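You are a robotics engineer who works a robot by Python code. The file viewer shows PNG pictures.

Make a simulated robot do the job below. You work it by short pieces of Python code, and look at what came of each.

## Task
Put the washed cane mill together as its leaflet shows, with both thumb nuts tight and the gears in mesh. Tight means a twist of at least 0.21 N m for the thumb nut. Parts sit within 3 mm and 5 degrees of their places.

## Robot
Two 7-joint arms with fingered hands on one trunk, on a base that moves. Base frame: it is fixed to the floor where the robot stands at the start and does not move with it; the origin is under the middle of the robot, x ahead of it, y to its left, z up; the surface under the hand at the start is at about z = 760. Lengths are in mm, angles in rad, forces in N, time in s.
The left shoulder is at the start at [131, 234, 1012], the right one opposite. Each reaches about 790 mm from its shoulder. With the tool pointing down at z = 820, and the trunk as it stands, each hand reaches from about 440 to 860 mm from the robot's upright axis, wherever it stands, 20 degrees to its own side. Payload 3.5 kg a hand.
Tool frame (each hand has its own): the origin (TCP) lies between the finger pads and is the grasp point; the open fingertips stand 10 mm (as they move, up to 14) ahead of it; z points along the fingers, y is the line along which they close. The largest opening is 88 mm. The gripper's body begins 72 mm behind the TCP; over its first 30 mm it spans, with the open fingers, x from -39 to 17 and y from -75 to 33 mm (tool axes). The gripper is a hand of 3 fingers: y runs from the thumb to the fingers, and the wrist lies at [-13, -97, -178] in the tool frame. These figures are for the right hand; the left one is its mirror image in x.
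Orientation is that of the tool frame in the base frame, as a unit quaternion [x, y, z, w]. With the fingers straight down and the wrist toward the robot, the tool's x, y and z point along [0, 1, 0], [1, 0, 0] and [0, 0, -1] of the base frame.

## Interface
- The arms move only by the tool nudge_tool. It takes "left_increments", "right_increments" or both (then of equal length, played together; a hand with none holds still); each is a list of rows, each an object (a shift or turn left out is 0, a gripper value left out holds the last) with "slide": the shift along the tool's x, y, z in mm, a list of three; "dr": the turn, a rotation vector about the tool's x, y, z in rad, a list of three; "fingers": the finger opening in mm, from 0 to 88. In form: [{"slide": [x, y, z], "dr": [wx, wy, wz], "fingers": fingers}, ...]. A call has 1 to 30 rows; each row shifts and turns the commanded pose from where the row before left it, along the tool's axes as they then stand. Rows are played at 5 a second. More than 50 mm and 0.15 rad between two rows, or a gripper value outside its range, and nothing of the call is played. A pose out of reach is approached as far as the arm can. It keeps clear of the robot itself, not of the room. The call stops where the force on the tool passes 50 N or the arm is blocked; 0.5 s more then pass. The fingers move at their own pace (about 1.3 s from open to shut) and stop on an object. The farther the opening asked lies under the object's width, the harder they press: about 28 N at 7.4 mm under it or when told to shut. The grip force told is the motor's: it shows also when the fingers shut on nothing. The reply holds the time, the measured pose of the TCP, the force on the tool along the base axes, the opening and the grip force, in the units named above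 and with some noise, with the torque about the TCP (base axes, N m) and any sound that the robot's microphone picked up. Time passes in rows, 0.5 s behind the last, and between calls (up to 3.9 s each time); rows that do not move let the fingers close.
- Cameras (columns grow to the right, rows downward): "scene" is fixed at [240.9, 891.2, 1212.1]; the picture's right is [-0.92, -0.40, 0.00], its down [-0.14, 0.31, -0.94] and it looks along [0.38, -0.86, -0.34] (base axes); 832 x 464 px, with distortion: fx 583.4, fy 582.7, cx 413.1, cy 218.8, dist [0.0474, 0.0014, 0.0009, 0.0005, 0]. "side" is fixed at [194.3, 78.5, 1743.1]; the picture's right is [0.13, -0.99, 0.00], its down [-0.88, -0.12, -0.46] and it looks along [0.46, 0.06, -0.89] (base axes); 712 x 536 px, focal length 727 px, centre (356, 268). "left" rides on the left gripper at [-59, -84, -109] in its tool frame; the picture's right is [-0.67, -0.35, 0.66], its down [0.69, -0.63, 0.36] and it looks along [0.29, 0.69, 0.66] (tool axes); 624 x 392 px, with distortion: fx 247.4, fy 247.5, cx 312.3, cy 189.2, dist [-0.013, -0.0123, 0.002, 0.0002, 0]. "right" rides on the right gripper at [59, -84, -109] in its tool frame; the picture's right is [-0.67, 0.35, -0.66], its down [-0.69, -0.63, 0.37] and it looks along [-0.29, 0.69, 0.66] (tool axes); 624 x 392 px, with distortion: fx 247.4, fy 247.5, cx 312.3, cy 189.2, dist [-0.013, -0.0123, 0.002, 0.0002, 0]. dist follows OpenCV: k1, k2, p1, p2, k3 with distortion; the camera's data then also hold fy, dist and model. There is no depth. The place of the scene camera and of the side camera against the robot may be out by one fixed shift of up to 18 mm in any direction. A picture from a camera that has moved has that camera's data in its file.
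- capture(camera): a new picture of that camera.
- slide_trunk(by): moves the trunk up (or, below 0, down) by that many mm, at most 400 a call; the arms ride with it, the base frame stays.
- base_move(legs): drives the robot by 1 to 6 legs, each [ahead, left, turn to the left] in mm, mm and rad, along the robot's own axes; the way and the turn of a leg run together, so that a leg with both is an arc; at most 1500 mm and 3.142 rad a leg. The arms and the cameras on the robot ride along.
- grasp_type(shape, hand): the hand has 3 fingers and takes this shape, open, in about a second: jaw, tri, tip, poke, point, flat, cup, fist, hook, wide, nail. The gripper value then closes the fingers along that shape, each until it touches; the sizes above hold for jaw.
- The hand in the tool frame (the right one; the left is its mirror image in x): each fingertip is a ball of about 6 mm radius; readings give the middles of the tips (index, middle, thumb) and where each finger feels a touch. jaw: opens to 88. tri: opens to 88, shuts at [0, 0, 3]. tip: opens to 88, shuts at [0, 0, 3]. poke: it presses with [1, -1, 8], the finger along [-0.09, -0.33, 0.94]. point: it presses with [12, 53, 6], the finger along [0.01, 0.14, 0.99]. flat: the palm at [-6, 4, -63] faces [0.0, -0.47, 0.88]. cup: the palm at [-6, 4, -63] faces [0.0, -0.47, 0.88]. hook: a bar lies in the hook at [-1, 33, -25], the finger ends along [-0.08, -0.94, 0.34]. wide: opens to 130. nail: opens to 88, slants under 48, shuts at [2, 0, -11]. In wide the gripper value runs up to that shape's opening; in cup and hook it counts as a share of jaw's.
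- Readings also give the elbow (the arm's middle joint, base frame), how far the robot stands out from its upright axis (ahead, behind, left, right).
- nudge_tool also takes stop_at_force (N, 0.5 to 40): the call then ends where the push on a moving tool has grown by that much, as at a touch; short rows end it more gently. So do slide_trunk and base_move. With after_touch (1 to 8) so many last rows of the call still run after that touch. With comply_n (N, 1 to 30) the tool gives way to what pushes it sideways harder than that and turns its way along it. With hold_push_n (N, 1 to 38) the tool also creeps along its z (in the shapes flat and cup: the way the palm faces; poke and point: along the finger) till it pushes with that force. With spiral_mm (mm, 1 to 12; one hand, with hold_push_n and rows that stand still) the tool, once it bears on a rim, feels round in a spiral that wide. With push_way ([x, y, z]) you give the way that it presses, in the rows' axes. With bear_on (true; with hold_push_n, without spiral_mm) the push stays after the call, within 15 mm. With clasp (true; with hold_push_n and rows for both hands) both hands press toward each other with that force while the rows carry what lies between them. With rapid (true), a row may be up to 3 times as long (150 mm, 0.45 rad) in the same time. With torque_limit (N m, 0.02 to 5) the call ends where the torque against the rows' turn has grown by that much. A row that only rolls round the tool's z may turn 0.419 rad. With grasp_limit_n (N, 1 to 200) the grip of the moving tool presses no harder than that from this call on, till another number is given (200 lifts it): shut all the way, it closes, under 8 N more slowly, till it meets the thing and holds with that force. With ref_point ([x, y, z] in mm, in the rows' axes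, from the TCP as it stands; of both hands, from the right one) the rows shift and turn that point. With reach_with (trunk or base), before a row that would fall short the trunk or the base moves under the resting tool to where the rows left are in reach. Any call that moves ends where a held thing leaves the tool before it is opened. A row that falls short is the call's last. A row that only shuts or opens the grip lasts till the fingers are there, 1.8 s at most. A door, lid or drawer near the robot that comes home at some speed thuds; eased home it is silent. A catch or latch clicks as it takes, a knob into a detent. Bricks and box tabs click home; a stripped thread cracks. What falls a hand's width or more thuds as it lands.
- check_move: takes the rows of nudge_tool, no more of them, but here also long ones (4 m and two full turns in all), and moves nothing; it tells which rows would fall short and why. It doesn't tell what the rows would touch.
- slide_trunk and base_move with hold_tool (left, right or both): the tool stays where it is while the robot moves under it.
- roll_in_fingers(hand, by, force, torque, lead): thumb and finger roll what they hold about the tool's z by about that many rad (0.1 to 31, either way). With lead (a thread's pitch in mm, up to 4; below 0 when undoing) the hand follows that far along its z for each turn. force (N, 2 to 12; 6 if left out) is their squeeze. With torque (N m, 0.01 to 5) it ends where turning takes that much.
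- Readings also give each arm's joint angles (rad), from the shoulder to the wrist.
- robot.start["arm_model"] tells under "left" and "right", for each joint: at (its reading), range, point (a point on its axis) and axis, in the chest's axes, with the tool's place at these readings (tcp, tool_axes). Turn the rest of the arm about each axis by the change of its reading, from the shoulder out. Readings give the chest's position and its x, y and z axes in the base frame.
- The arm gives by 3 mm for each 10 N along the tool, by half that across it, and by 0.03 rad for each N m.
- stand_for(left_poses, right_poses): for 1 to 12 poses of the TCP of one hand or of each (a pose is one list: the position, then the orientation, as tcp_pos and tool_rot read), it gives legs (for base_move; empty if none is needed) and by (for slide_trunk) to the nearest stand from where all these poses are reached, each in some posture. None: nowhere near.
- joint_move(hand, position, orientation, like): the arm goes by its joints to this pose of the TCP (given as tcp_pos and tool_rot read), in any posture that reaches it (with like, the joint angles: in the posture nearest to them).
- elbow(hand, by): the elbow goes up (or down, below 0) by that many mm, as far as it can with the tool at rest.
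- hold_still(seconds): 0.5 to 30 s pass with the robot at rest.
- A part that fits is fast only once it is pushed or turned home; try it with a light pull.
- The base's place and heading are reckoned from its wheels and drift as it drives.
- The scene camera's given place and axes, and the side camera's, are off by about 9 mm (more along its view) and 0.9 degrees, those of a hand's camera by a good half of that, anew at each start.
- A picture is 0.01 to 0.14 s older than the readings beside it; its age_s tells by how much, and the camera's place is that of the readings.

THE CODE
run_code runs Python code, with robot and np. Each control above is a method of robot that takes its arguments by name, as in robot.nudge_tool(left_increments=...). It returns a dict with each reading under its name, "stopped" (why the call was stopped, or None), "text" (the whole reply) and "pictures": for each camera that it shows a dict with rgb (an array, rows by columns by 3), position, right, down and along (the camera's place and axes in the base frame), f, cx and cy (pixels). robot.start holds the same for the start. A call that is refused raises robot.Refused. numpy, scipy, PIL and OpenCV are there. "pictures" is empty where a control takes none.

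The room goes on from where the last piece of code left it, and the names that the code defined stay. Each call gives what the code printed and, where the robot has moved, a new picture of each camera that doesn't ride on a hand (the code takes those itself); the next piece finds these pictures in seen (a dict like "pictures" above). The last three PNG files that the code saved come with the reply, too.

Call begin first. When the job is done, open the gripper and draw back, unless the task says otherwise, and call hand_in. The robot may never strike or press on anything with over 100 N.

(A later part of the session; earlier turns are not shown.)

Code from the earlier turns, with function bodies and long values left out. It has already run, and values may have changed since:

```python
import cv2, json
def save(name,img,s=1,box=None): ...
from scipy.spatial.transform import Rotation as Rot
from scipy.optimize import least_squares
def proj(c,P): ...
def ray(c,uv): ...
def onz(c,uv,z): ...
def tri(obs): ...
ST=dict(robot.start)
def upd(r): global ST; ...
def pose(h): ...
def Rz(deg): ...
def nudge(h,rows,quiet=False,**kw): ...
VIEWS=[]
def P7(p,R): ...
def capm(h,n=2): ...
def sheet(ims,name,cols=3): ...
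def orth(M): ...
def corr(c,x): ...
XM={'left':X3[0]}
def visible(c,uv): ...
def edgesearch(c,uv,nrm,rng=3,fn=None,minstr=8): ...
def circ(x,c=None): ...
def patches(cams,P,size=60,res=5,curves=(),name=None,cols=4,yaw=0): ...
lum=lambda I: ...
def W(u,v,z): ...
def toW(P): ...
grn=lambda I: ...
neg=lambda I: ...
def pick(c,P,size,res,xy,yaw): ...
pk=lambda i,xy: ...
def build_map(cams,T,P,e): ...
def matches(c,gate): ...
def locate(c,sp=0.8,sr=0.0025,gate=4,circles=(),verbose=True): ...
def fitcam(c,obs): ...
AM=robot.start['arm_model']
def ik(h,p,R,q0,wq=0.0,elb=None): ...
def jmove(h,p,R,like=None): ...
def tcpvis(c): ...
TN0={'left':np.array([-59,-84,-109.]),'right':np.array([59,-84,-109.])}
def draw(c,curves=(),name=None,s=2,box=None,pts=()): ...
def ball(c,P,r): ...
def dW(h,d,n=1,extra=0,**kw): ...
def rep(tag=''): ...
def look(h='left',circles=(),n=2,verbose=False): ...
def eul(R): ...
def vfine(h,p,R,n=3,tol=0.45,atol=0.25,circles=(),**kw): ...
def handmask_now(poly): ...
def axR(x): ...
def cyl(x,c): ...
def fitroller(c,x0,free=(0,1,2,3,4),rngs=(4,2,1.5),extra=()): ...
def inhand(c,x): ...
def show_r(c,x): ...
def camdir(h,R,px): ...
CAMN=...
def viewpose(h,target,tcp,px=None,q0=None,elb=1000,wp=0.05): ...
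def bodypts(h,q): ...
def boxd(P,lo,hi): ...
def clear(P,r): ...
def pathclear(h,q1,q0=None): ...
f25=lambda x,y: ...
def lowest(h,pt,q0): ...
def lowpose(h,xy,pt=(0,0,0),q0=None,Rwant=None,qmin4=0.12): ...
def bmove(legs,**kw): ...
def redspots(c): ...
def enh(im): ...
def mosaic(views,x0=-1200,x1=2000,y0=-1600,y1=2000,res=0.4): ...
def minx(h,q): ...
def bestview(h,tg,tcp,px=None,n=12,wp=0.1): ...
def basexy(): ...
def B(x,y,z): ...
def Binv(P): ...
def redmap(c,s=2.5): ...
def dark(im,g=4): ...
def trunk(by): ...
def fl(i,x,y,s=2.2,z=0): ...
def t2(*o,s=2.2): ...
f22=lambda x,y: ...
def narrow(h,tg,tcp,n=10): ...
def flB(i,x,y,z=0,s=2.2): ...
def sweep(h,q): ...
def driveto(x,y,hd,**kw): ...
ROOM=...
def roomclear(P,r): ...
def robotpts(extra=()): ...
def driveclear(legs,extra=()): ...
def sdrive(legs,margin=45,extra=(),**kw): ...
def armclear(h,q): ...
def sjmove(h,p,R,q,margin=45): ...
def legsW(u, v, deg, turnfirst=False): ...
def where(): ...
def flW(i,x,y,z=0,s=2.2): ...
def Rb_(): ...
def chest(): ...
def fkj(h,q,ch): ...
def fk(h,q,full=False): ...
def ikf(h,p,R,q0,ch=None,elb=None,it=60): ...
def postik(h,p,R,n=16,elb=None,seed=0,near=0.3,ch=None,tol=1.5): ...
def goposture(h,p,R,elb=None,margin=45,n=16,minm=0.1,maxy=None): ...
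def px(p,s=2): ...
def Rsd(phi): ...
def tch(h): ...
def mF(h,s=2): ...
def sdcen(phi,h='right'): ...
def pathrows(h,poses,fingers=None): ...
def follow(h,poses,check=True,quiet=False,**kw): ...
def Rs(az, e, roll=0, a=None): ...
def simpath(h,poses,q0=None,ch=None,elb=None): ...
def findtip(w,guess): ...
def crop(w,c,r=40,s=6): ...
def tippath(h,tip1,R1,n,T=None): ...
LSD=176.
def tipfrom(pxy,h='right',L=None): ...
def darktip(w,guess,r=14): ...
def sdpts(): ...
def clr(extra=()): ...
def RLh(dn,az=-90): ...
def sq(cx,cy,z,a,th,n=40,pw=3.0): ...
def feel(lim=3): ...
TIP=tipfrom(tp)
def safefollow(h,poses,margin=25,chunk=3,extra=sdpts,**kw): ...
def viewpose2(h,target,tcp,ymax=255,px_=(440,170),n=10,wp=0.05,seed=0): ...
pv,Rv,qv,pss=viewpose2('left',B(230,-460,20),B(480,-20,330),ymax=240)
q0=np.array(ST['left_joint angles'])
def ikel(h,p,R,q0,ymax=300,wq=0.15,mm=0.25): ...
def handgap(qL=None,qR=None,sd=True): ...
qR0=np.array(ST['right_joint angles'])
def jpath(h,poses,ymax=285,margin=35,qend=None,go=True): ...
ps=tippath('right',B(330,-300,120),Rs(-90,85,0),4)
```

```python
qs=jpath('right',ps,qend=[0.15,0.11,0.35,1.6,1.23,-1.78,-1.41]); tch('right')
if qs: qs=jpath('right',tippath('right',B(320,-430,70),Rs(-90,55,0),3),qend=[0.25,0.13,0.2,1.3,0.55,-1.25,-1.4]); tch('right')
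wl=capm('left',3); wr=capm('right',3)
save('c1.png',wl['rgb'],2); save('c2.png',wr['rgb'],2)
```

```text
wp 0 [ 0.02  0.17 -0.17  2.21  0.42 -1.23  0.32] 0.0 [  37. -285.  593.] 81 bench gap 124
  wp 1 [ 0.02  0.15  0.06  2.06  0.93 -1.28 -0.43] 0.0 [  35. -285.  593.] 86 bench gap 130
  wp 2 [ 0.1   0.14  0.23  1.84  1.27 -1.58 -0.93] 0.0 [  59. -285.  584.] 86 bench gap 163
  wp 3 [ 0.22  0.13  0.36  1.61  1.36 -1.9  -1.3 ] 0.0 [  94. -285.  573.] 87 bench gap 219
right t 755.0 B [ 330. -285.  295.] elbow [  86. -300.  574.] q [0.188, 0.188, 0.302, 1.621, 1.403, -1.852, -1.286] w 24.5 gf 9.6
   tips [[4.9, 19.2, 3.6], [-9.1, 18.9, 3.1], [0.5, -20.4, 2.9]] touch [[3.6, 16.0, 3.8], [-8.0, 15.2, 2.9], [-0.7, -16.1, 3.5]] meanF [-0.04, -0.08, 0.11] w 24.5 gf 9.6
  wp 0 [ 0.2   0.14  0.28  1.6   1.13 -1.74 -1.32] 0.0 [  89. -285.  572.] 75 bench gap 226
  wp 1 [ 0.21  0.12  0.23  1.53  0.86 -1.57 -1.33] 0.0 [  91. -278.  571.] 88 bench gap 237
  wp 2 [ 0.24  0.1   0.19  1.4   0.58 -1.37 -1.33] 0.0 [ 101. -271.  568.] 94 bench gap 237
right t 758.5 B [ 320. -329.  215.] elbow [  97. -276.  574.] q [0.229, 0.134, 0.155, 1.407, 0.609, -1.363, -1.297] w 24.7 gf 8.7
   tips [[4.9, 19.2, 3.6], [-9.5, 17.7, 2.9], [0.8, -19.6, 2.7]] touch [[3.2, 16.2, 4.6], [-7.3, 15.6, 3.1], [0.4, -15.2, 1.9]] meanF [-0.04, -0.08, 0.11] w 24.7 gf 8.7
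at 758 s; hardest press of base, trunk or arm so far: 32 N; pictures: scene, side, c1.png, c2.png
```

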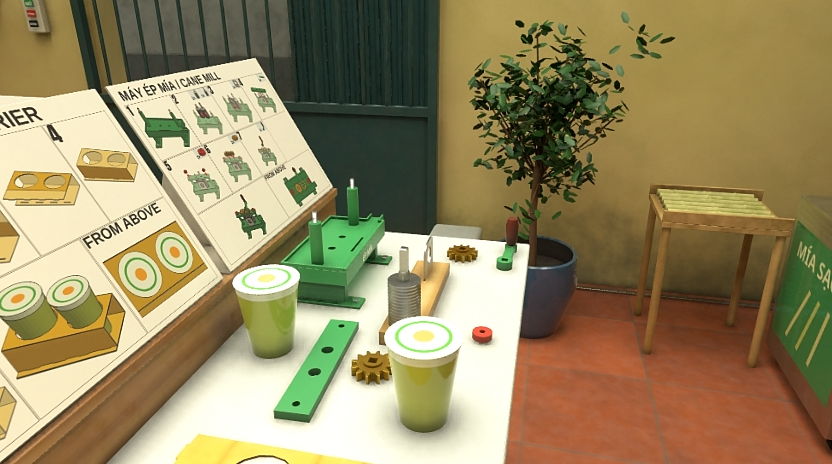

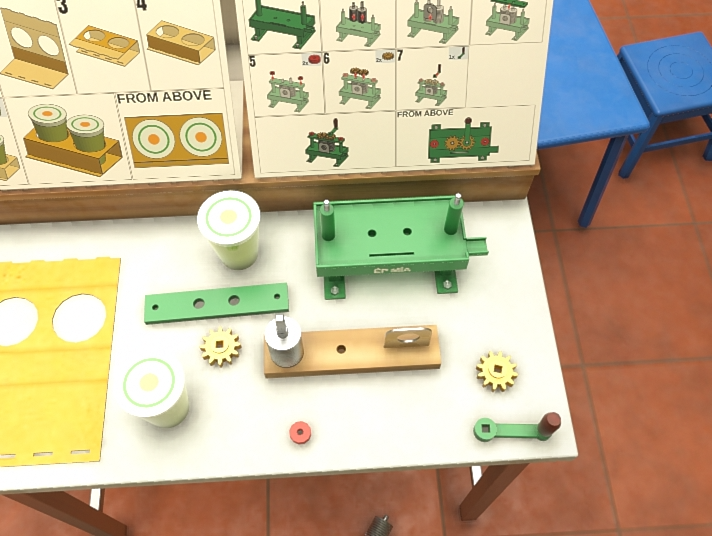

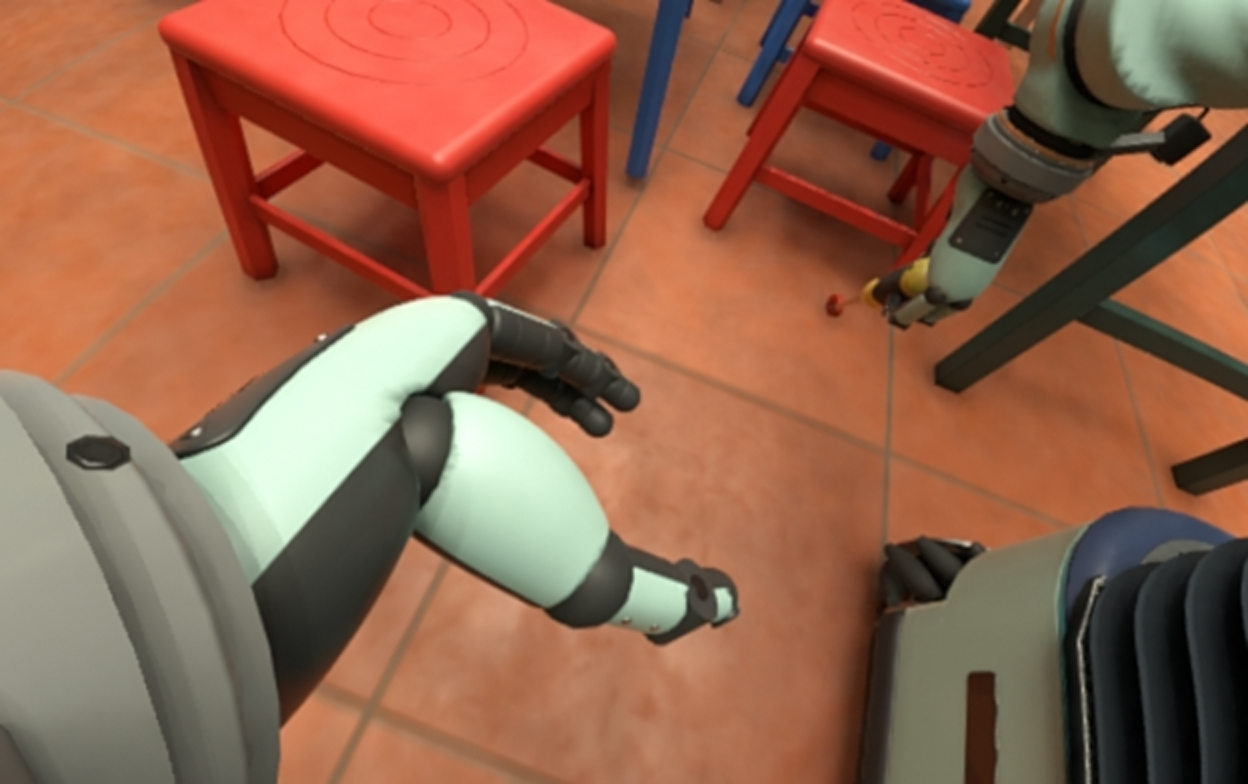

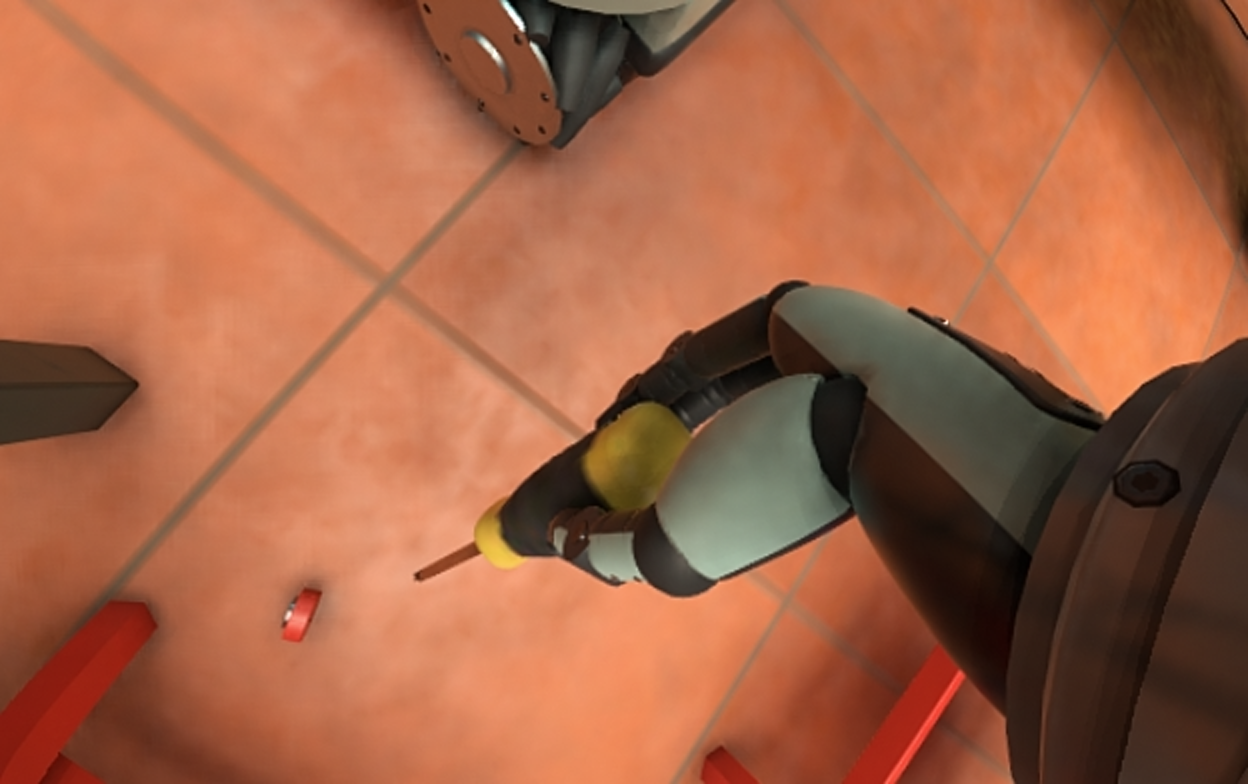

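```python
c=corr(wr,XM['right']); cl_=corr(wl,XM['left'])
def redmask(im):
    f=im.astype(float); return (f[...,0]-1.9*f[...,1]>12)&(f[...,0]>70)
def nutpts(C,ax,n=24):
    ax=ax/np.linalg.norm(ax); e1=np.cross(ax,[0.3,0.5,0.81]); e1/=np.linalg.norm(e1); e2=np.cross(ax,e1); t=np.linspace(0,2*np.pi,n,endpoint=False)
    ring=lambda r,s: C+ax*s+r*(np.outer(np.cos(t),e1)+np.outer(np.sin(t),e2))
    return ring(16,-5),ring(16,5),ring(9,9),ring(4,-5)   # ax points to the boss
Nn=onz(c,px((301,615)),16); P,e=tri([(c,px((301,615))),(cl_,px((834,306)))]); print(Binv(Nn),Binv(P),e)
ims_=[]
for a_ in(170,190,200,210,225):
    axn=basexy()[1]@Rz(a_)@[1,0,0]; ims_.append(draw(c,nutpts(Nn,axn),s=8,box=(128,285,174,331)))
sheet(ims_,'c1.png',5)
for pp in((139,384),(88,346),(97,429)): print('leg',Binv(onz(c,px(pp),0)).round(0),toW(onz(c,px(pp),0)).round(0))
for pp in((158,625),(146,602)): print('stoolfoot',Binv(onz(c,px(pp),0)).round(0))
tp=darktip(wr,(209,288),r=6); TIP=tipfrom(tp); print(tp,TIP)
```

```text
[ 295.69 -501.77   16.  ] [ 295.9  -505.77    6.66] [0.7, 0.7]
leg [ 138. -457.    0.] [1208.  349.    0.]
leg [ 104. -457.    0.] [1207.  383.    0.]
leg [ 139. -490.   -0.] [1175.  348.   -0.]
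stoolfoot [ 238. -558.    0.]
stoolfoot [ 224. -551.    0.]
[209.01 287.52] [-12.83  -2.22 175.58]
at 758 s; hardest press of base, trunk or arm so far: 32 N; pictures: c1.png
```

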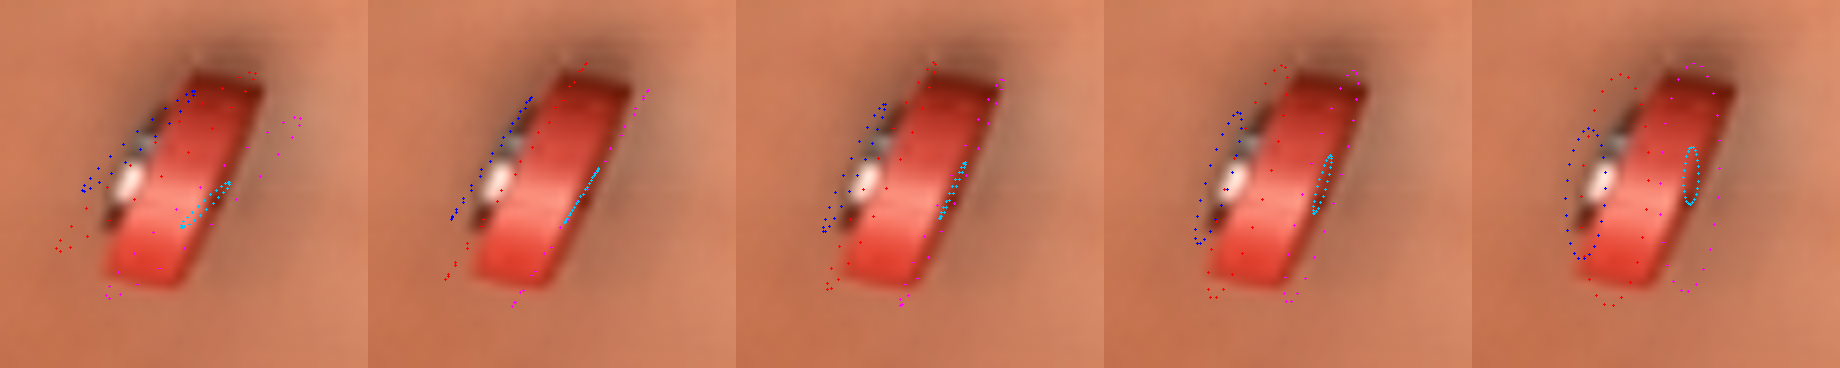

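```python
def tipnow(n=2,guess=None,r=7):
    global TIP,tp
    w=capm('right',n); tp=darktip(w,tp if guess is None else guess,r=r); TIP=tipfrom(tp); p,R=pose('right'); return w,p+R@TIP
def tipto(t,R=None,step=12,n=None,**kw):
    p,R0=pose('right'); R=R0 if R is None else R
    d=np.linalg.norm(np.array(t)-(p+R0@TIP)); a=Rot.from_matrix(R@R0.T).magnitude()
    n=n or int(max(1,np.ceil(d/step),np.ceil(a/0.05)))
    r=follow('right',tippath('right',t,R,n),quiet=True,**kw); p,R=pose('right')
    c_=min((round(roomclear(P,rr)[0]),roomclear(P,rr)[1]) for P,rr in bodypts('right',np.array(ST['right_joint angles'])))
    print('tip',Binv(p+R@TIP).round(1),'elbow',Binv(ST['right_elbow']).round(0),c_,'F',ST['right_ft_force'],'w/gf',ST['right_grip_width'],ST['right_finger_force'],'STOP '+r['stopped'] if r and r['stopped'] else ''); return r
ROOM['benchlegFR']=((1172,346,0),(1209,385,700))
tipto(B(330,-460,45)); 
if clr()[0]>30: tipto(B(332,-480,14))
print(ST['right_joint angles'])
for k in range(8):
    r=dW('right',(0,0,-3),n=2,extra=3,quiet=True); w,t=tipnow(); print(Binv(t).round(1),tp.round(1),TIP.round(1),ST['right_mean force'],Binv(ST['right_elbow']).round(0))
    if ST['right_mean force'][2]>0.45: break
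save('c1.png',w['rgb'],5,box=(130,230,290,350))
```

```text
tip [ 329.9 -459.2   42.9] elbow [ 124. -307.  569.] (70, 'bench') F [-0.4, 0.2, 0.4] w/gf 26.1 14.5 
tip [ 331.5 -481.3   14.3] elbow [ 155. -316.  571.] (63, 'bench') F [-0.1, 0.2, 0.2] w/gf 25.1 9.4 
[0.386, 0.291, 0.105, 0.969, 0.705, -1.058, -1.487]
[ 329.9 -479.8   10.9] [209.2 285. ] [-11.8  -0.5 175.7] [-0.2, -0.12, 0.22] [ 157. -316.  570.]
[ 331.3 -479.9    8.4] [209.  287.1] [-13.1   0.2 175.6] [0.24, 0.0, 0.43] [ 159. -318.  570.]
[ 330.5 -480.3    7. ] [209.6 286.2] [-11.3  -1.1 175.7] [-0.29, 0.28, 0.01] [ 161. -314.  572.]
[ 331.2 -480.9    4.4] [209.6 286.2] [-13.   -1.3 175.6] [-0.15, 0.06, 0.13] [ 169. -311.  571.]
[ 329.  -482.7    0.7] [208.5 286. ] [-10.   -3.3 175.7] [0.18, 0.17, -0.11] [ 167. -316.  569.]
[ 330.5 -484.9    1.6] [205.5 290.9] [-11.3  -8.2 175.5] [0.45, 0.49, 0.67] [ 174. -315.  569.]
at 769 s; hardest press of base, trunk or arm so far: 32 N; pictures: scene, side, c1.png
```

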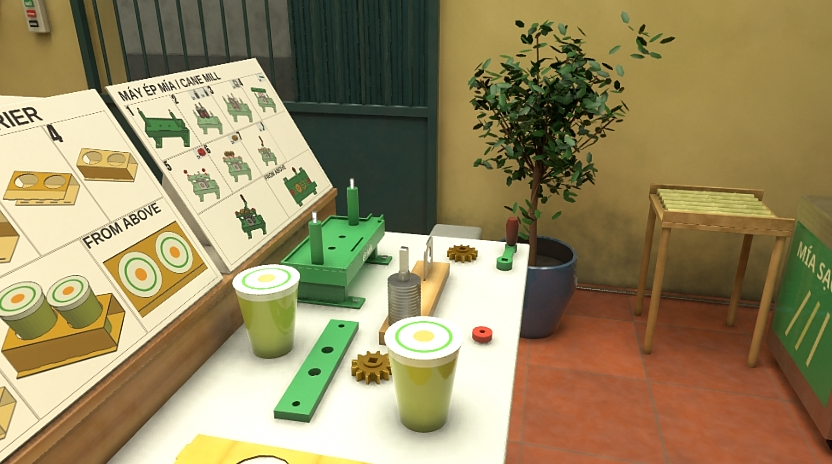

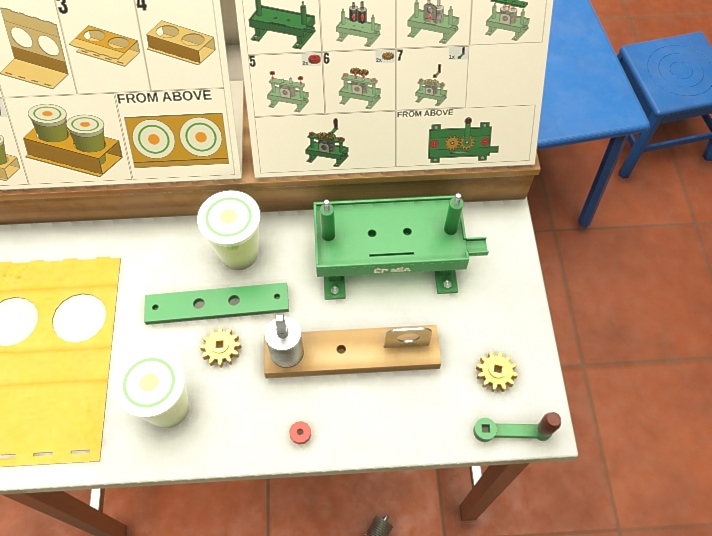

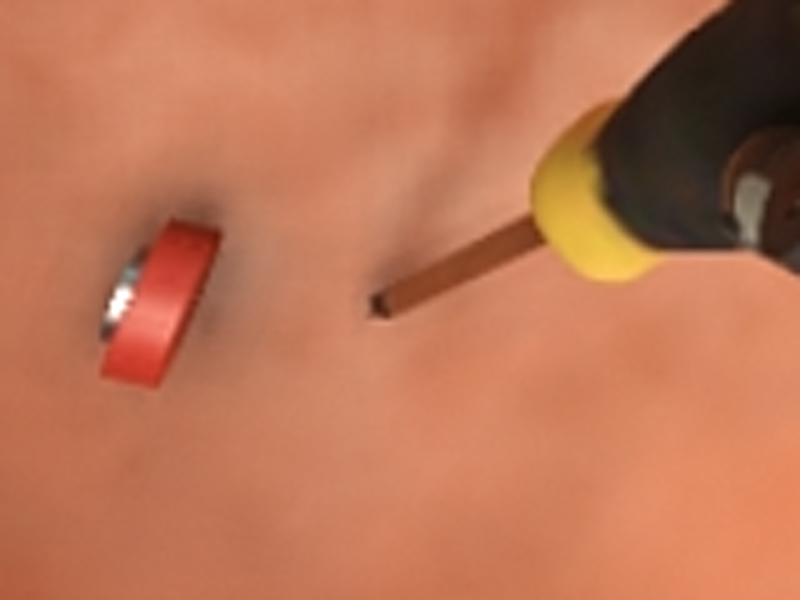

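```python
c=corr(w,XM['right']); Nn=onz(c,(130+162/5-.4,230+304/5-.4),15.5); print(Binv(Nn))
axn=basexy()[1]@Rz(200)@np.array([1,0,0.])
dW('right',(0,0,20),n=3,extra=2,quiet=True); w,t=tipnow(r=9)
tipto(Nn-axn*16+[0,0,6]); w,t=tipnow(); print(Binv(t)); ims_=[cv2.resize(w['rgb'][240:340,130:250],None,fx=4,fy=4,interpolation=cv2.INTER_CUBIC)]
for s in(-6,0,7):
    tipto(Nn+axn*s+[0,0,6],step=2); nudge('right',[{},{}],quiet=True); w=capm('right',2); ims_.append(cv2.resize(w['rgb'][240:340,130:250],None,fx=4,fy=4,interpolation=cv2.INTER_CUBIC))
sheet(ims_,'c1.png',4)
```

```text
[ 295.25 -502.21   15.5 ]
tip [ 310.1 -496.9   21.8] elbow [ 131. -325.  576.] (54, 'bench') F [-0.4, -0.1, 0.3] w/gf 25.4 9.4 
[ 310.2  -496.02   21.21]
tip [ 302.  -501.    22.7] elbow [ 126. -330.  577.] (51, 'bench') F [0.5, -0.7, -0.2] w/gf 25.9 11.5 
tip [ 294.9 -501.4   21.3] elbow [ 117. -329.  577.] (50, 'bench') F [-0.4, -0.4, 0.4] w/gf 26.2 13.4 
tip [ 287.9 -504.8   21. ] elbow [ 115. -331.  580.] (49, 'bench') F [1.0, 0.3, -0.6] w/gf 26.2 14.5
at 777 s; hardest press of base, trunk or arm so far: 32 N; pictures: scene, side, c1.png
```

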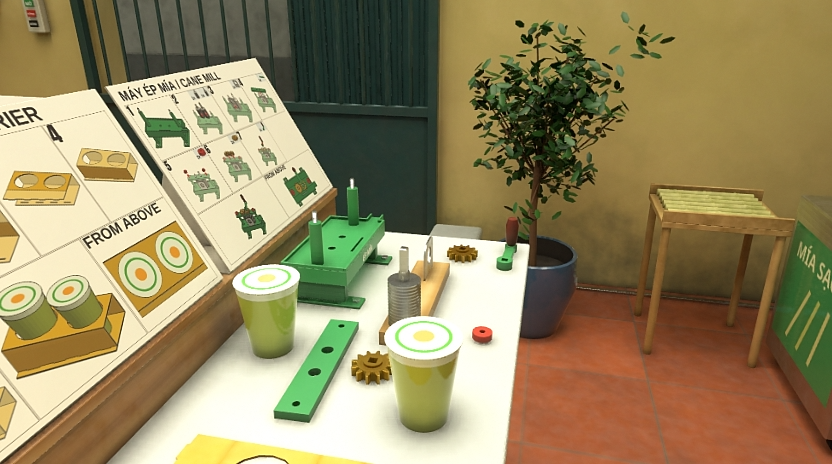

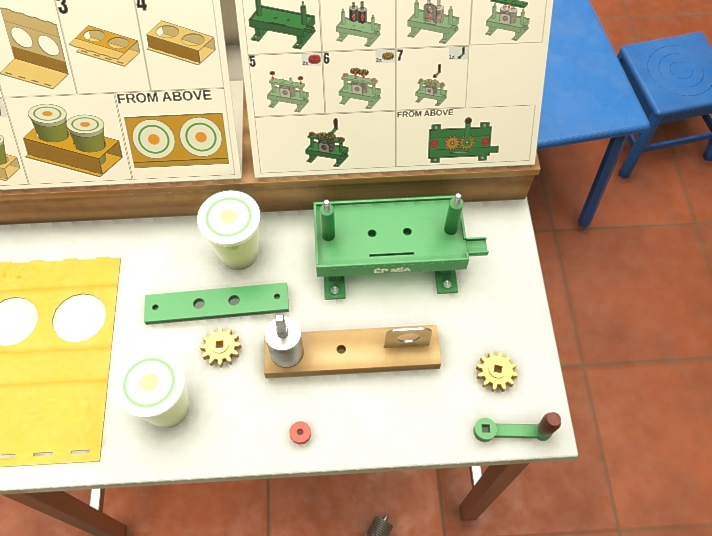

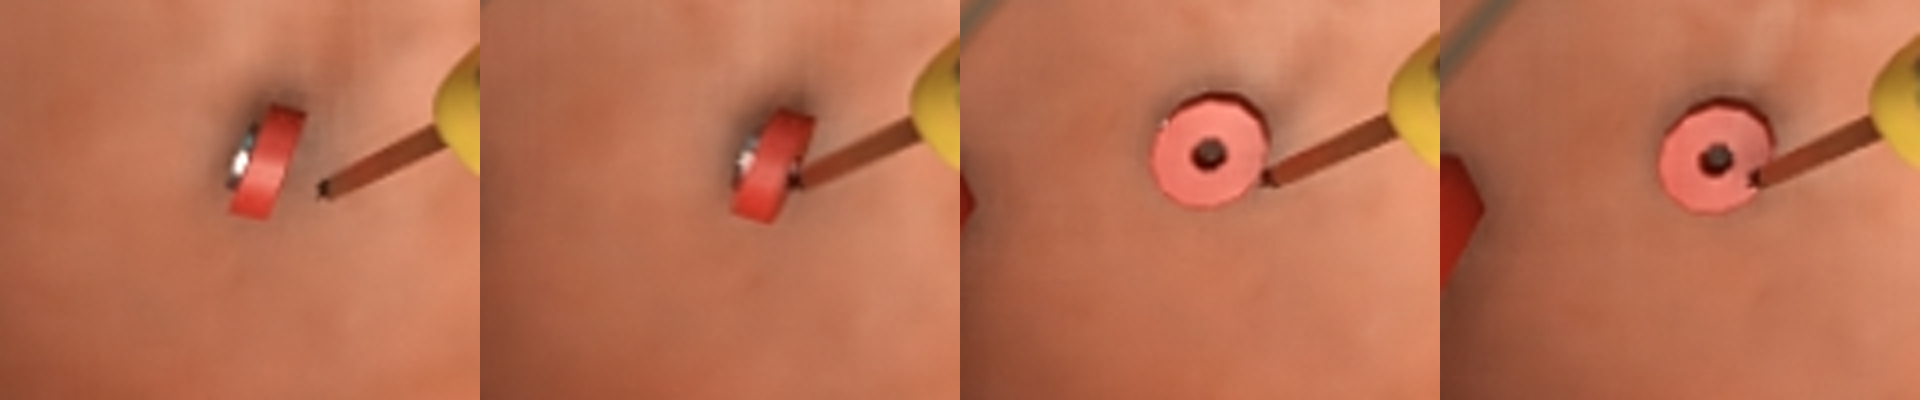

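```python
def nutdisc(w,guess,z=14,r=26):
    c=corr(w,XM[w['cam']]); g=proj(c,guess)[0]; x,y=int(g[0]),int(g[1]); im=cv2.resize(w['rgb'][y-r:y+r,x-r:x+r],None,fx=4,fy=4,interpolation=cv2.INTER_CUBIC).astype(float)
    s=(im[...,2]-0.80*im[...,1]); m=((s>8)&(im[...,0]>1.45*im[...,1])&(im[...,0]>170)).astype(np.uint8); m=cv2.morphologyEx(m,cv2.MORPH_OPEN,np.ones((5,5)))
    cs,_=cv2.findContours(m,cv2.RETR_EXTERNAL,cv2.CHAIN_APPROX_NONE); k=max(cs,key=cv2.contourArea)[:,0].astype(float)
    P=onz(c,(k[::3]+.5)/4-.5+[x-r,y-r],z)[:,:2]
    f=least_squares(lambda a:np.hypot(*(P-a[:2]).T)-a[2],np.r_[P.mean(0),15],loss='cauchy',f_scale=0.4); return np.r_[f.x[:2],z],round(f.x[2],1)
w,t=tipnow(); Nf,rr=nutdisc(w,Nn+axn*19); print(Binv(Nf),rr,Binv(t))
upd(robot.elbow(hand='right',by=-8)); print(Binv(ST['right_elbow']))
R60=Rs(-90,60,0); a60=R60@TIP/np.linalg.norm(TIP)
tipto(Nf+[0,0,6],R60,step=5); ims_=[]
for k in range(2):
    nudge('right',[{},{}],quiet=True); w,t=tipnow(); Nf,rr=nutdisc(w,Nf); print('err',(basexy()[1].T@(t-Nf)).round(1),rr); ims_.append(crop(w,tp,30,7))
    goal=Nf+[0,0,3]+basexy()[1]@[0,1.0,0]
    tipto(goal,step=3)
w,t=tipnow(); ims_.append(crop(w,tp,30,7)); print((basexy()[1].T@(t-Nf)).round(1))
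sheet(ims_,'c1.png',4)
```

```text
[ 271.02 -505.11   14.  ] 6.8 [ 284.91 -506.38   22.03]
[ 113.55 -314.05  572.  ]
tip [ 271.5 -505.    18.8] elbow [ 106. -325.  578.] (46, 'benchlegFR') F [-0.4, 0.2, 1.0] w/gf 26.1 13.4 
err [0.2 1.2 8.7] 13.1
tip [ 274.4 -508.1   15.9] elbow [ 114. -324.  580.] (47, 'benchlegFR') F [0.1, 0.6, -0.5] w/gf 26.1 12.8 
err [-2.5 -3.   4. ] 9.4
tip [ 276.1 -508.8   17.4] elbow [ 116. -322.  578.] (50, 'benchlegFR') F [0.4, 0.2, -0.4] w/gf 26.1 12.7 
[-1.7 -2.6  4.7]
at 781 s; hardest press of base, trunk or arm so far: 32 N; pictures: scene, side, c1.png
```

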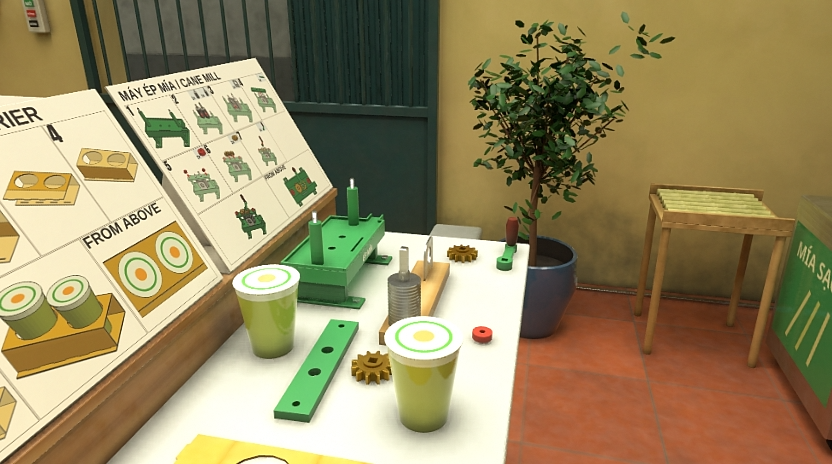

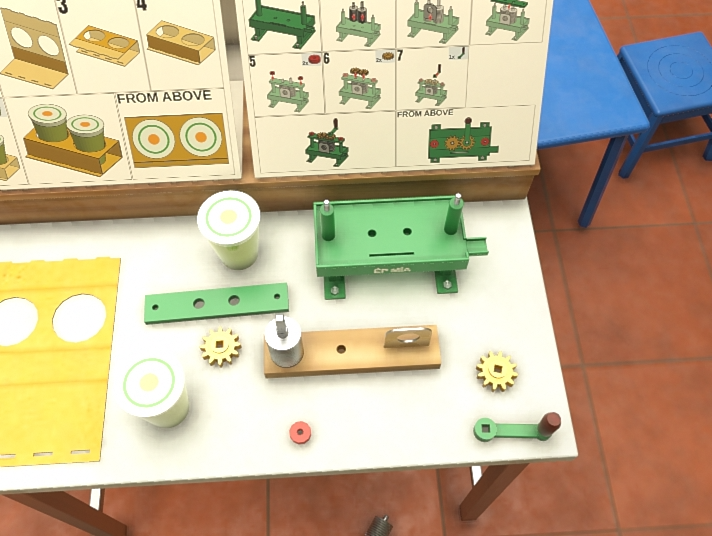

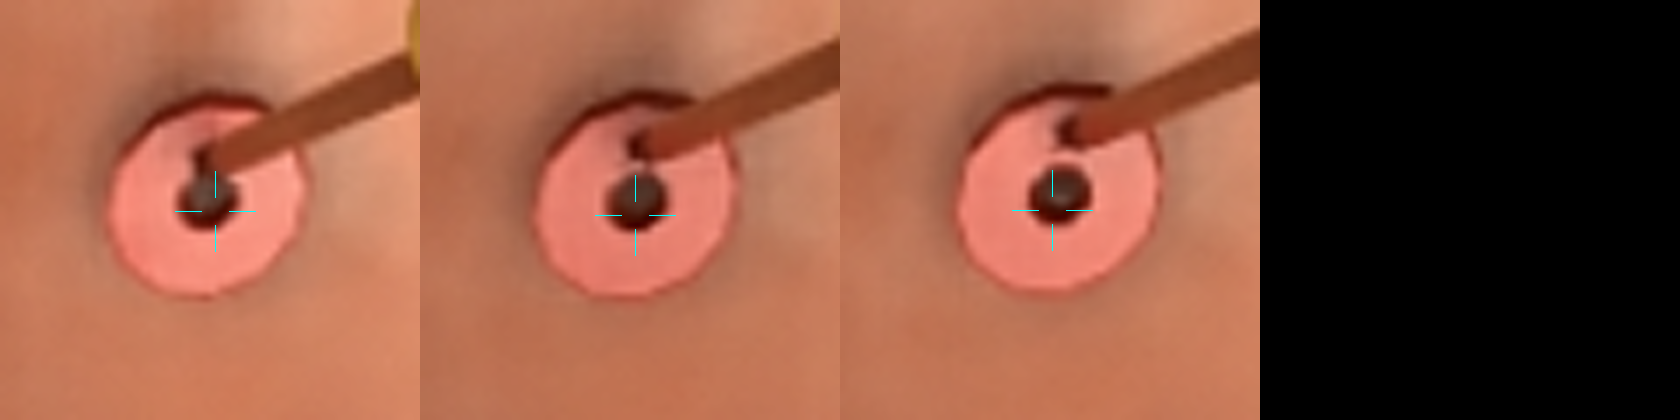

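```python
from scipy.ndimage import map_coordinates
def shankline(w,tpg,s0=0.50,s1=0.80):
    # fit the shank's centre line in the picture; returns tip pixel by keeping the length
    c=corr(w,XM['right']); p,R=w['tool']; g=np.array([-1,0,2.5]); T=tipfrom_(w,tpg); G=w['rgb'].astype(float).sum(2)
    for it in range(3):
        S=np.linspace(s0,s1,10); U_=proj(c,[p+R@(g+(T-g)*s) for s in S]); d=U_[-1]-U_[0]; d/=np.linalg.norm(d); nn=np.array([-d[1],d[0]]); ts=np.arange(-9,9.01,0.25); off=[]
        for u in U_:
            pr=map_coordinates(G,[(u[1]+nn[1]*ts),(u[0]+nn[0]*ts)],order=1); k=np.exp(-0.5*(np.arange(-24,25)*0.25/1.8)**2); k=k/k.sum()-1/49
            sc=np.convolve(np.pad(pr,24,'edge'),k,'valid'); off.append(ts[np.argmin(sc)])
        off=np.array(off); ue=proj(c,p+R@T)[0]; al=(U_-ue)@d; A=np.polyfit(al,off,1); m=np.median(off)
        ok=np.abs(off-np.polyval(A,al))<0.8
        if ok.sum()>5: A=np.polyfit(al[ok],off[ok],1)
        tpg=ue+nn*(0.5*A[1]+0.5*m*1.15); T=tipfrom_(w,tpg)
    return tpg,d
def tipfrom_(w,pxy,L=None):
    L=LSD if L is None else L; c=corr(w,XM['right']); p,R=w['tool']; o=R.T@(c['position']-p); d=R.T@ray(c,pxy); g=np.array([-1,0,2.5])
    b=d@(o-g); t=-b+np.sqrt(b*b-((o-g)@(o-g)-(L-2.5)**2)); return o+t*d
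def collar(w):
    im=w['rgb'][235:300,215:275].astype(float); m=np.clip((np.minimum(im[...,0],im[...,1])-im[...,2])/(im[...,0]+8)-0.35,0,0.2)*(im[...,0]>45); yy,xx=np.mgrid[235:300,215:275]
    return np.array([(m*xx).sum(),(m*yy).sum()])/m.sum()
# relation collar -> tip from the clean pictures
data=[]
for v in VIEWS[-22:]:
    if v['cam']=='right': data.append((v['id'],collar(v),darktip(v,(208,287),r=7)))
for d_ in data: print(d_[0],d_[1].round(2),d_[2].round(2))
```

```text
178 [248.81 273.44] [213.84 292.83]
179 [249.14 274.03] [213.81 292.79]
180 [245.61 273.11] [215.   281.02]
182 [243.37 269.25] [204.81 286.07]
184 [246.45 271.08] [209.01 287.52]
185 [246.55 269.69] [209.17 285.  ]
186 [246.87 271.31] [208.95 287.13]
187 [247.03 271.04] [209.65 286.22]
188 [246.98 271.02] [209.57 286.23]
189 [246.56 270.78] [208.51 286.03]
190 [245.68 272.89] [205.5  290.85]
191 [247.4  271.35] [210.4  286.75]
192 [247.63 271.54] [210.91 286.69]
193 [246.91 269.84] [208.17 284.91]
194 [246.1  268.87] [206.72 284.  ]
195 [246.68 269.41] [201.17 280.4 ]
196 [246.69 269.45] [201.16 280.42]
197 [246.64 269.37] [208.17 291.37]
198 [246.68 269.27] [207.34 293.23]
199 [245.69 269.55] [201.65 293.67]
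at 781 s; hardest press of base, trunk or arm so far: 32 N; pictures: none, as the robot has not moved
```

```python
D_=[d for d in data if 182<=d[0]<=194]; A_=np.linalg.lstsq(np.array([np.r_[d[1]-[246.7,271],1] for d in D_]),np.array([d[2] for d in D_]),rcond=None)[0]; print(A_)
def tipnow(n=2,**kw):
    global TIP,tp
    w=capm('right',n); g=np.r_[collar(w)-[246.7,271],1]@A_; tp,_=shankline(w,g); TIP=tipfrom_(w,tp); p,R=pose('right'); w['tp']=tp; return w,p+R@TIP
def nutdisc(w,guess,z=14,r=26):
    c=corr(w,XM[w['cam']]); g=proj(c,guess)[0]; x,y=int(g[0]),int(g[1]); im=cv2.resize(w['rgb'][y-r:y+r,x-r:x+r],None,fx=4,fy=4,interpolation=cv2.INTER_CUBIC).astype(float)
    bg=np.median(im.reshape(-1,3),0); s=(im[...,0]+im[...,2]-1.6*im[...,1]); s0=bg[0]+bg[2]-1.6*bg[1]; thr=(s0+np.percentile(s,93))/2
    m=cv2.morphologyEx((s>thr).astype(np.uint8),cv2.MORPH_OPEN,np.ones((5,5)))
    cs,_=cv2.findContours(m,cv2.RETR_EXTERNAL,cv2.CHAIN_APPROX_NONE); k=np.concatenate([q[:,0] for q in cs if cv2.contourArea(q)>300]).astype(float)
    P=onz(c,(k[::3]+.5)/4-.5+[x-r,y-r],z)[:,:2]; c0=cv2.minEnclosingCircle(P.astype(np.float32))
    f=least_squares(lambda a:np.hypot(*(P-a[:2]).T)-a[2],np.r_[c0[0],c0[1]-1],loss='cauchy',f_scale=0.3); return np.r_[f.x[:2],z],round(f.x[2],1)
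ims_=[]
for i in(195,197,199):
    w=VIEWS[i]; g=np.r_[collar(w)-[246.7,271],1]@A_; t2_,_=shankline(w,g); N_,rr=nutdisc(w,Nf); print(g,t2_,Binv(N_),rr)
    ims_.append(crop(w,t2_,30,7))
w,t=tipnow(); Nf,rr=nutdisc(w,Nf); ims_.append(crop(w,proj(corr(w,XM['right']),Nf)[0],30,7)); print(Binv(t),Binv(Nf),rr)
sheet(ims_,'c1.png',4)
```

```text
[[  1.55  -0.74]
 [ -0.14   1.61]
 [208.78 286.72]]
[208.97 284.18] [210.43 287.26] [ 274.54 -511.37   14.  ] 14.0
[208.91 284.14] [209.73 285.96] [ 274.19 -509.87   14.  ] 14.0
[207.4  285.14] [208.   286.49] [ 274.34 -510.08   14.  ] 14.0
[ 272.73 -502.22   13.32] [ 274.35 -510.1    14.  ] 14.0
at 781 s; hardest press of base, trunk or arm so far: 32 N; pictures: c1.png
```

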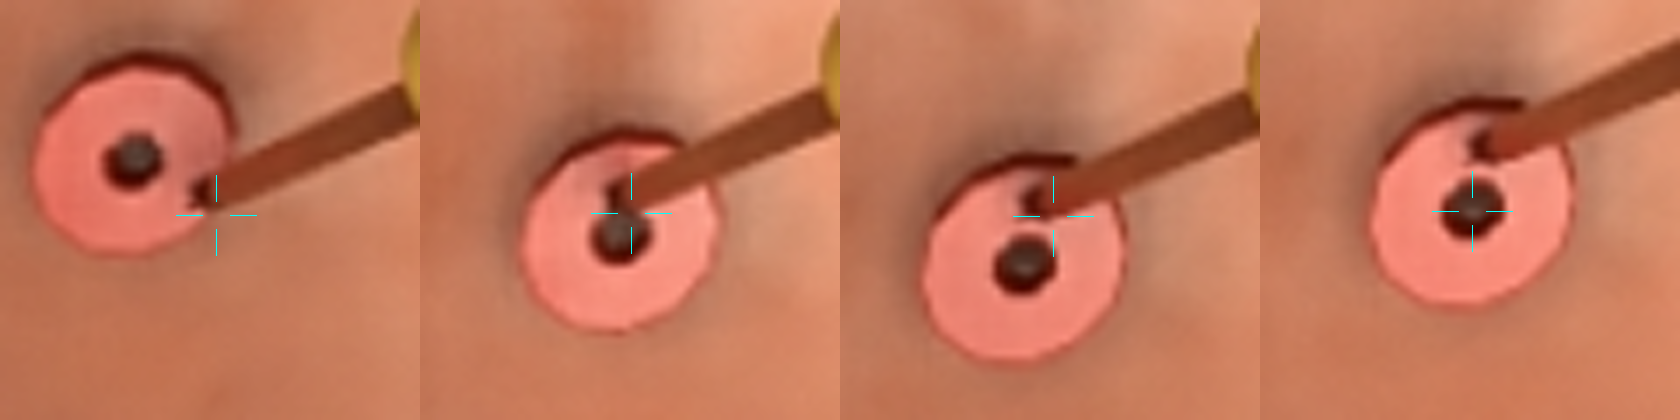

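```python
def tipnow(n=2,**kw):
    global TIP,tp
    w=capm('right',n); tp=np.r_[collar(w)-[246.7,271],1]@A_-[0.6,0]; TIP=tipfrom_(w,tp); p,R=pose('right'); w['tp']=tp; return w,p+R@TIP
Rb=basexy()[1]
def dB(d,n=1,extra=2,h='right',**kw):
    R=pose(h)[1]; v=R.T@basexy()[1]@np.array(d,float)/n
    return nudge(h,[{'slide':[float(x) for x in v]} for i in range(n)]+[{}]*extra,quiet=True,**kw)
dB((0,0,4)); ims_=[]
for k in range(2):
    w,t=tipnow(); Nf,rr=nutdisc(w,Nf); er=Rb.T@(Nf+[0,0,2.5]-t)+[0,1.0,0]; print(er.round(1),rr); dB(er,n=2)
w,t=tipnow(); ims_.append(crop(w,tp,30,7)); print((Rb.T@(t-Nf)).round(1))
for k in range(3):
    dB((0,-1.0,-3),n=2,extra=3); w,t=tipnow(); N2,rr=nutdisc(w,Nf); print((Rb.T@(t-Nf)).round(1),(Rb.T@(N2-Nf)).round(1),rr,ST['right_mean force'],TIP.round(1)); ims_.append(crop(w,tp,30,7))
    if ST['right_mean force'][2]>0.7: break
sheet(ims_,'c1.png',4)
```

```text
[ 4.5 -8.9 -0.5] 14.0
[-2.3 -0.3  1.5] 14.0
[-1.5 -0.7  3.4]
[-0.3 -0.1 -0.4] [-0.3  0.6  0. ] 13.7 [-0.1, 0.03, -0.11] [ -8.4   0.5 175.8]
[-0.6 -2.3 -2. ] [-0.8 -1.2  0. ] 13.9 [0.06, -0.23, 0.29] [ -7.4  -2.2 175.9]
[-0.4 -0.3 -5.3] [-0.4  1.   0. ] 13.8 [-0.05, -0.09, -0.11] [ -8.8   1.7 175.8]
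at 787 s; hardest press of base, trunk or arm so far: 32 N; pictures: scene, side, c1.png
```

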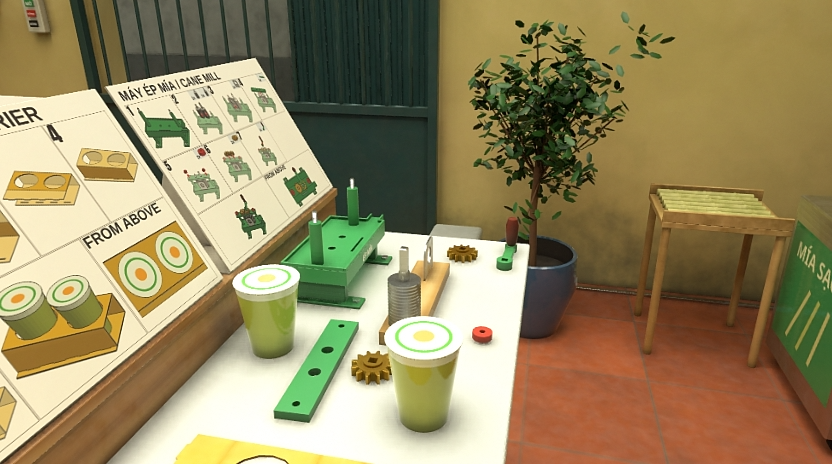

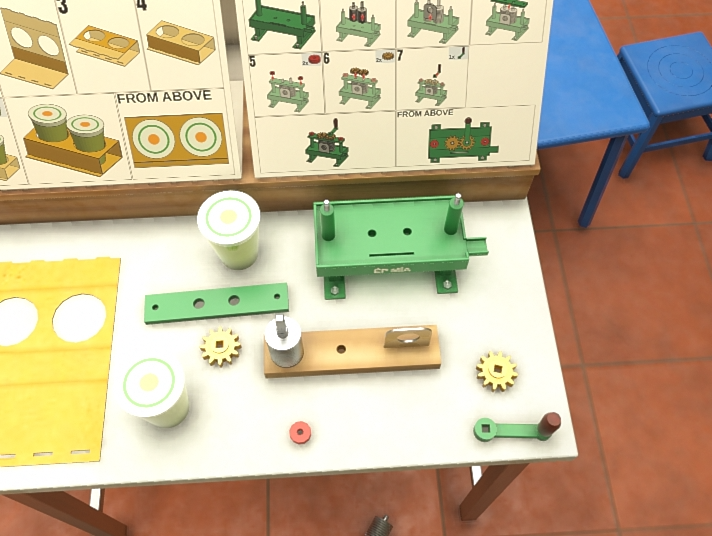

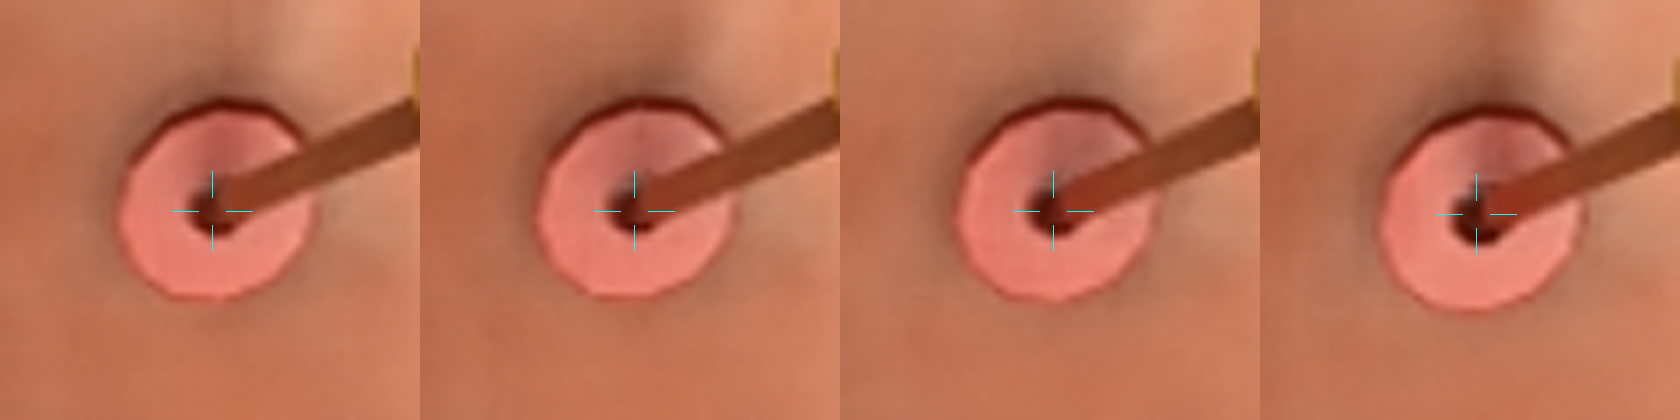

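```python
ims_=[]
def nstat():
    global Nf
    w,t=tipnow(); Nf,rr=nutdisc(w,np.r_[t[:2],14]); print('tip',Binv(t).round(1),'nut-tip',(basexy()[1].T@(Nf-t)).round(1),rr,'F',ST['right_mean force'],'TIP',TIP.round(1),'elb',Binv(ST['right_elbow']).round(0),ST['right_grip_width'],ST['right_finger_force']); ims_.append(crop(w,tp,30,7)); return w,t
dB((0,0,-1.5)); nstat()
dB((0,15,0),n=5); nstat()
dB((0,30,0),n=8); nstat()
sheet(ims_,'c1.png',4)
```

```text
tip [ 276. -512.    7.] nut-tip [-0.6  1.7  7. ] 13.8 F [0.01, -0.19, -0.08] TIP [-10.1   0.1 175.8] elb [ 127. -330.  577.] 25.9 14.0
tip [ 274.1 -500.1    8.2] nut-tip [-0.9 -0.5  5.8] 14.1 F [0.23, 0.23, -0.19] TIP [ -9.6  -2.9 175.8] elb [ 120. -327.  577.] 25.9 14.0
tip [ 274.1 -468.4    8.9] nut-tip [ 0.3 -1.3  5.1] 14.1 F [-0.16, 0.12, -0.2] TIP [ -9.   -4.1 175.8] elb [ 114. -305.  573.] 25.9 13.7
at 792 s; hardest press of base, trunk or arm so far: 32 N; pictures: scene, side, c1.png
```

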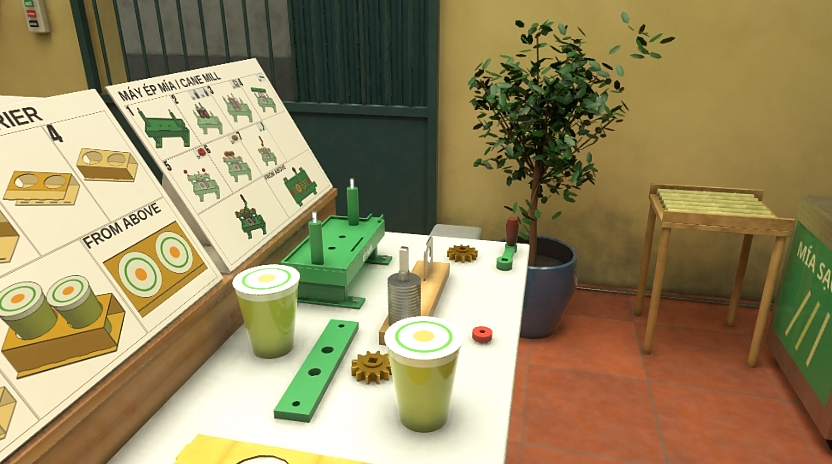

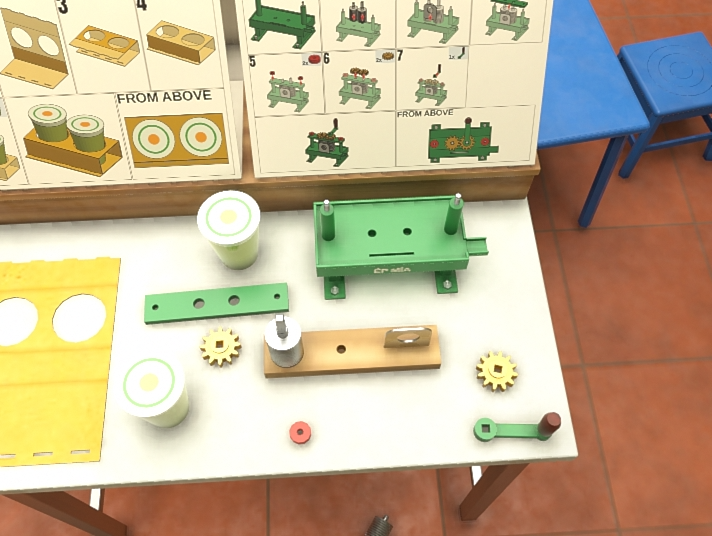

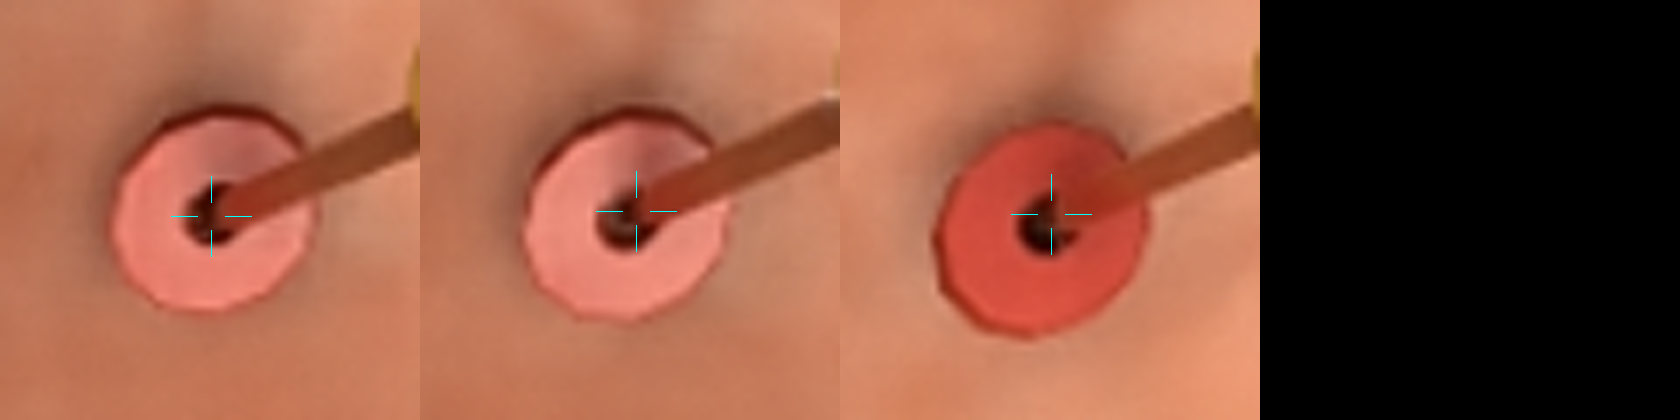

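```python
ims_=[]
dB((0,4,-3),n=4); nstat()
dB((0,4,-3),n=4); nstat()
dB((0,10,-1),n=4); w,t=nstat()
wl=capm('left',4); ims_.append(crop(wl,proj(corr(wl,XM['left']),t)[0],21,10))
sheet(ims_,'c1.png',4)
```

```text
tip [ 274.1 -465.1    5.6] nut-tip [-0.4  0.1  8.4] 13.9 F [0.03, -0.04, -0.33] TIP [ -8.4  -2.1 175.8] elb [ 114. -303.  569.] 25.9 14.4
tip [ 274.2 -460.6    2. ] nut-tip [-0.9  1.8 12. ] 14.3 F [0.0, -0.22, 0.43] TIP [ -9.   -1.7 175.8] elb [ 118. -303.  571.] 25.9 13.4
tip [ 273.8 -451.4   -0.2] nut-tip [-0.6  2.8 14.2] 13.9 F [-0.31, 0.24, 0.21] TIP [ -8.8  -1.9 175.8] elb [ 115. -299.  572.] 25.9 14.0
at 796 s; hardest press of base, trunk or arm so far: 32 N; pictures: scene, side, c1.png
```

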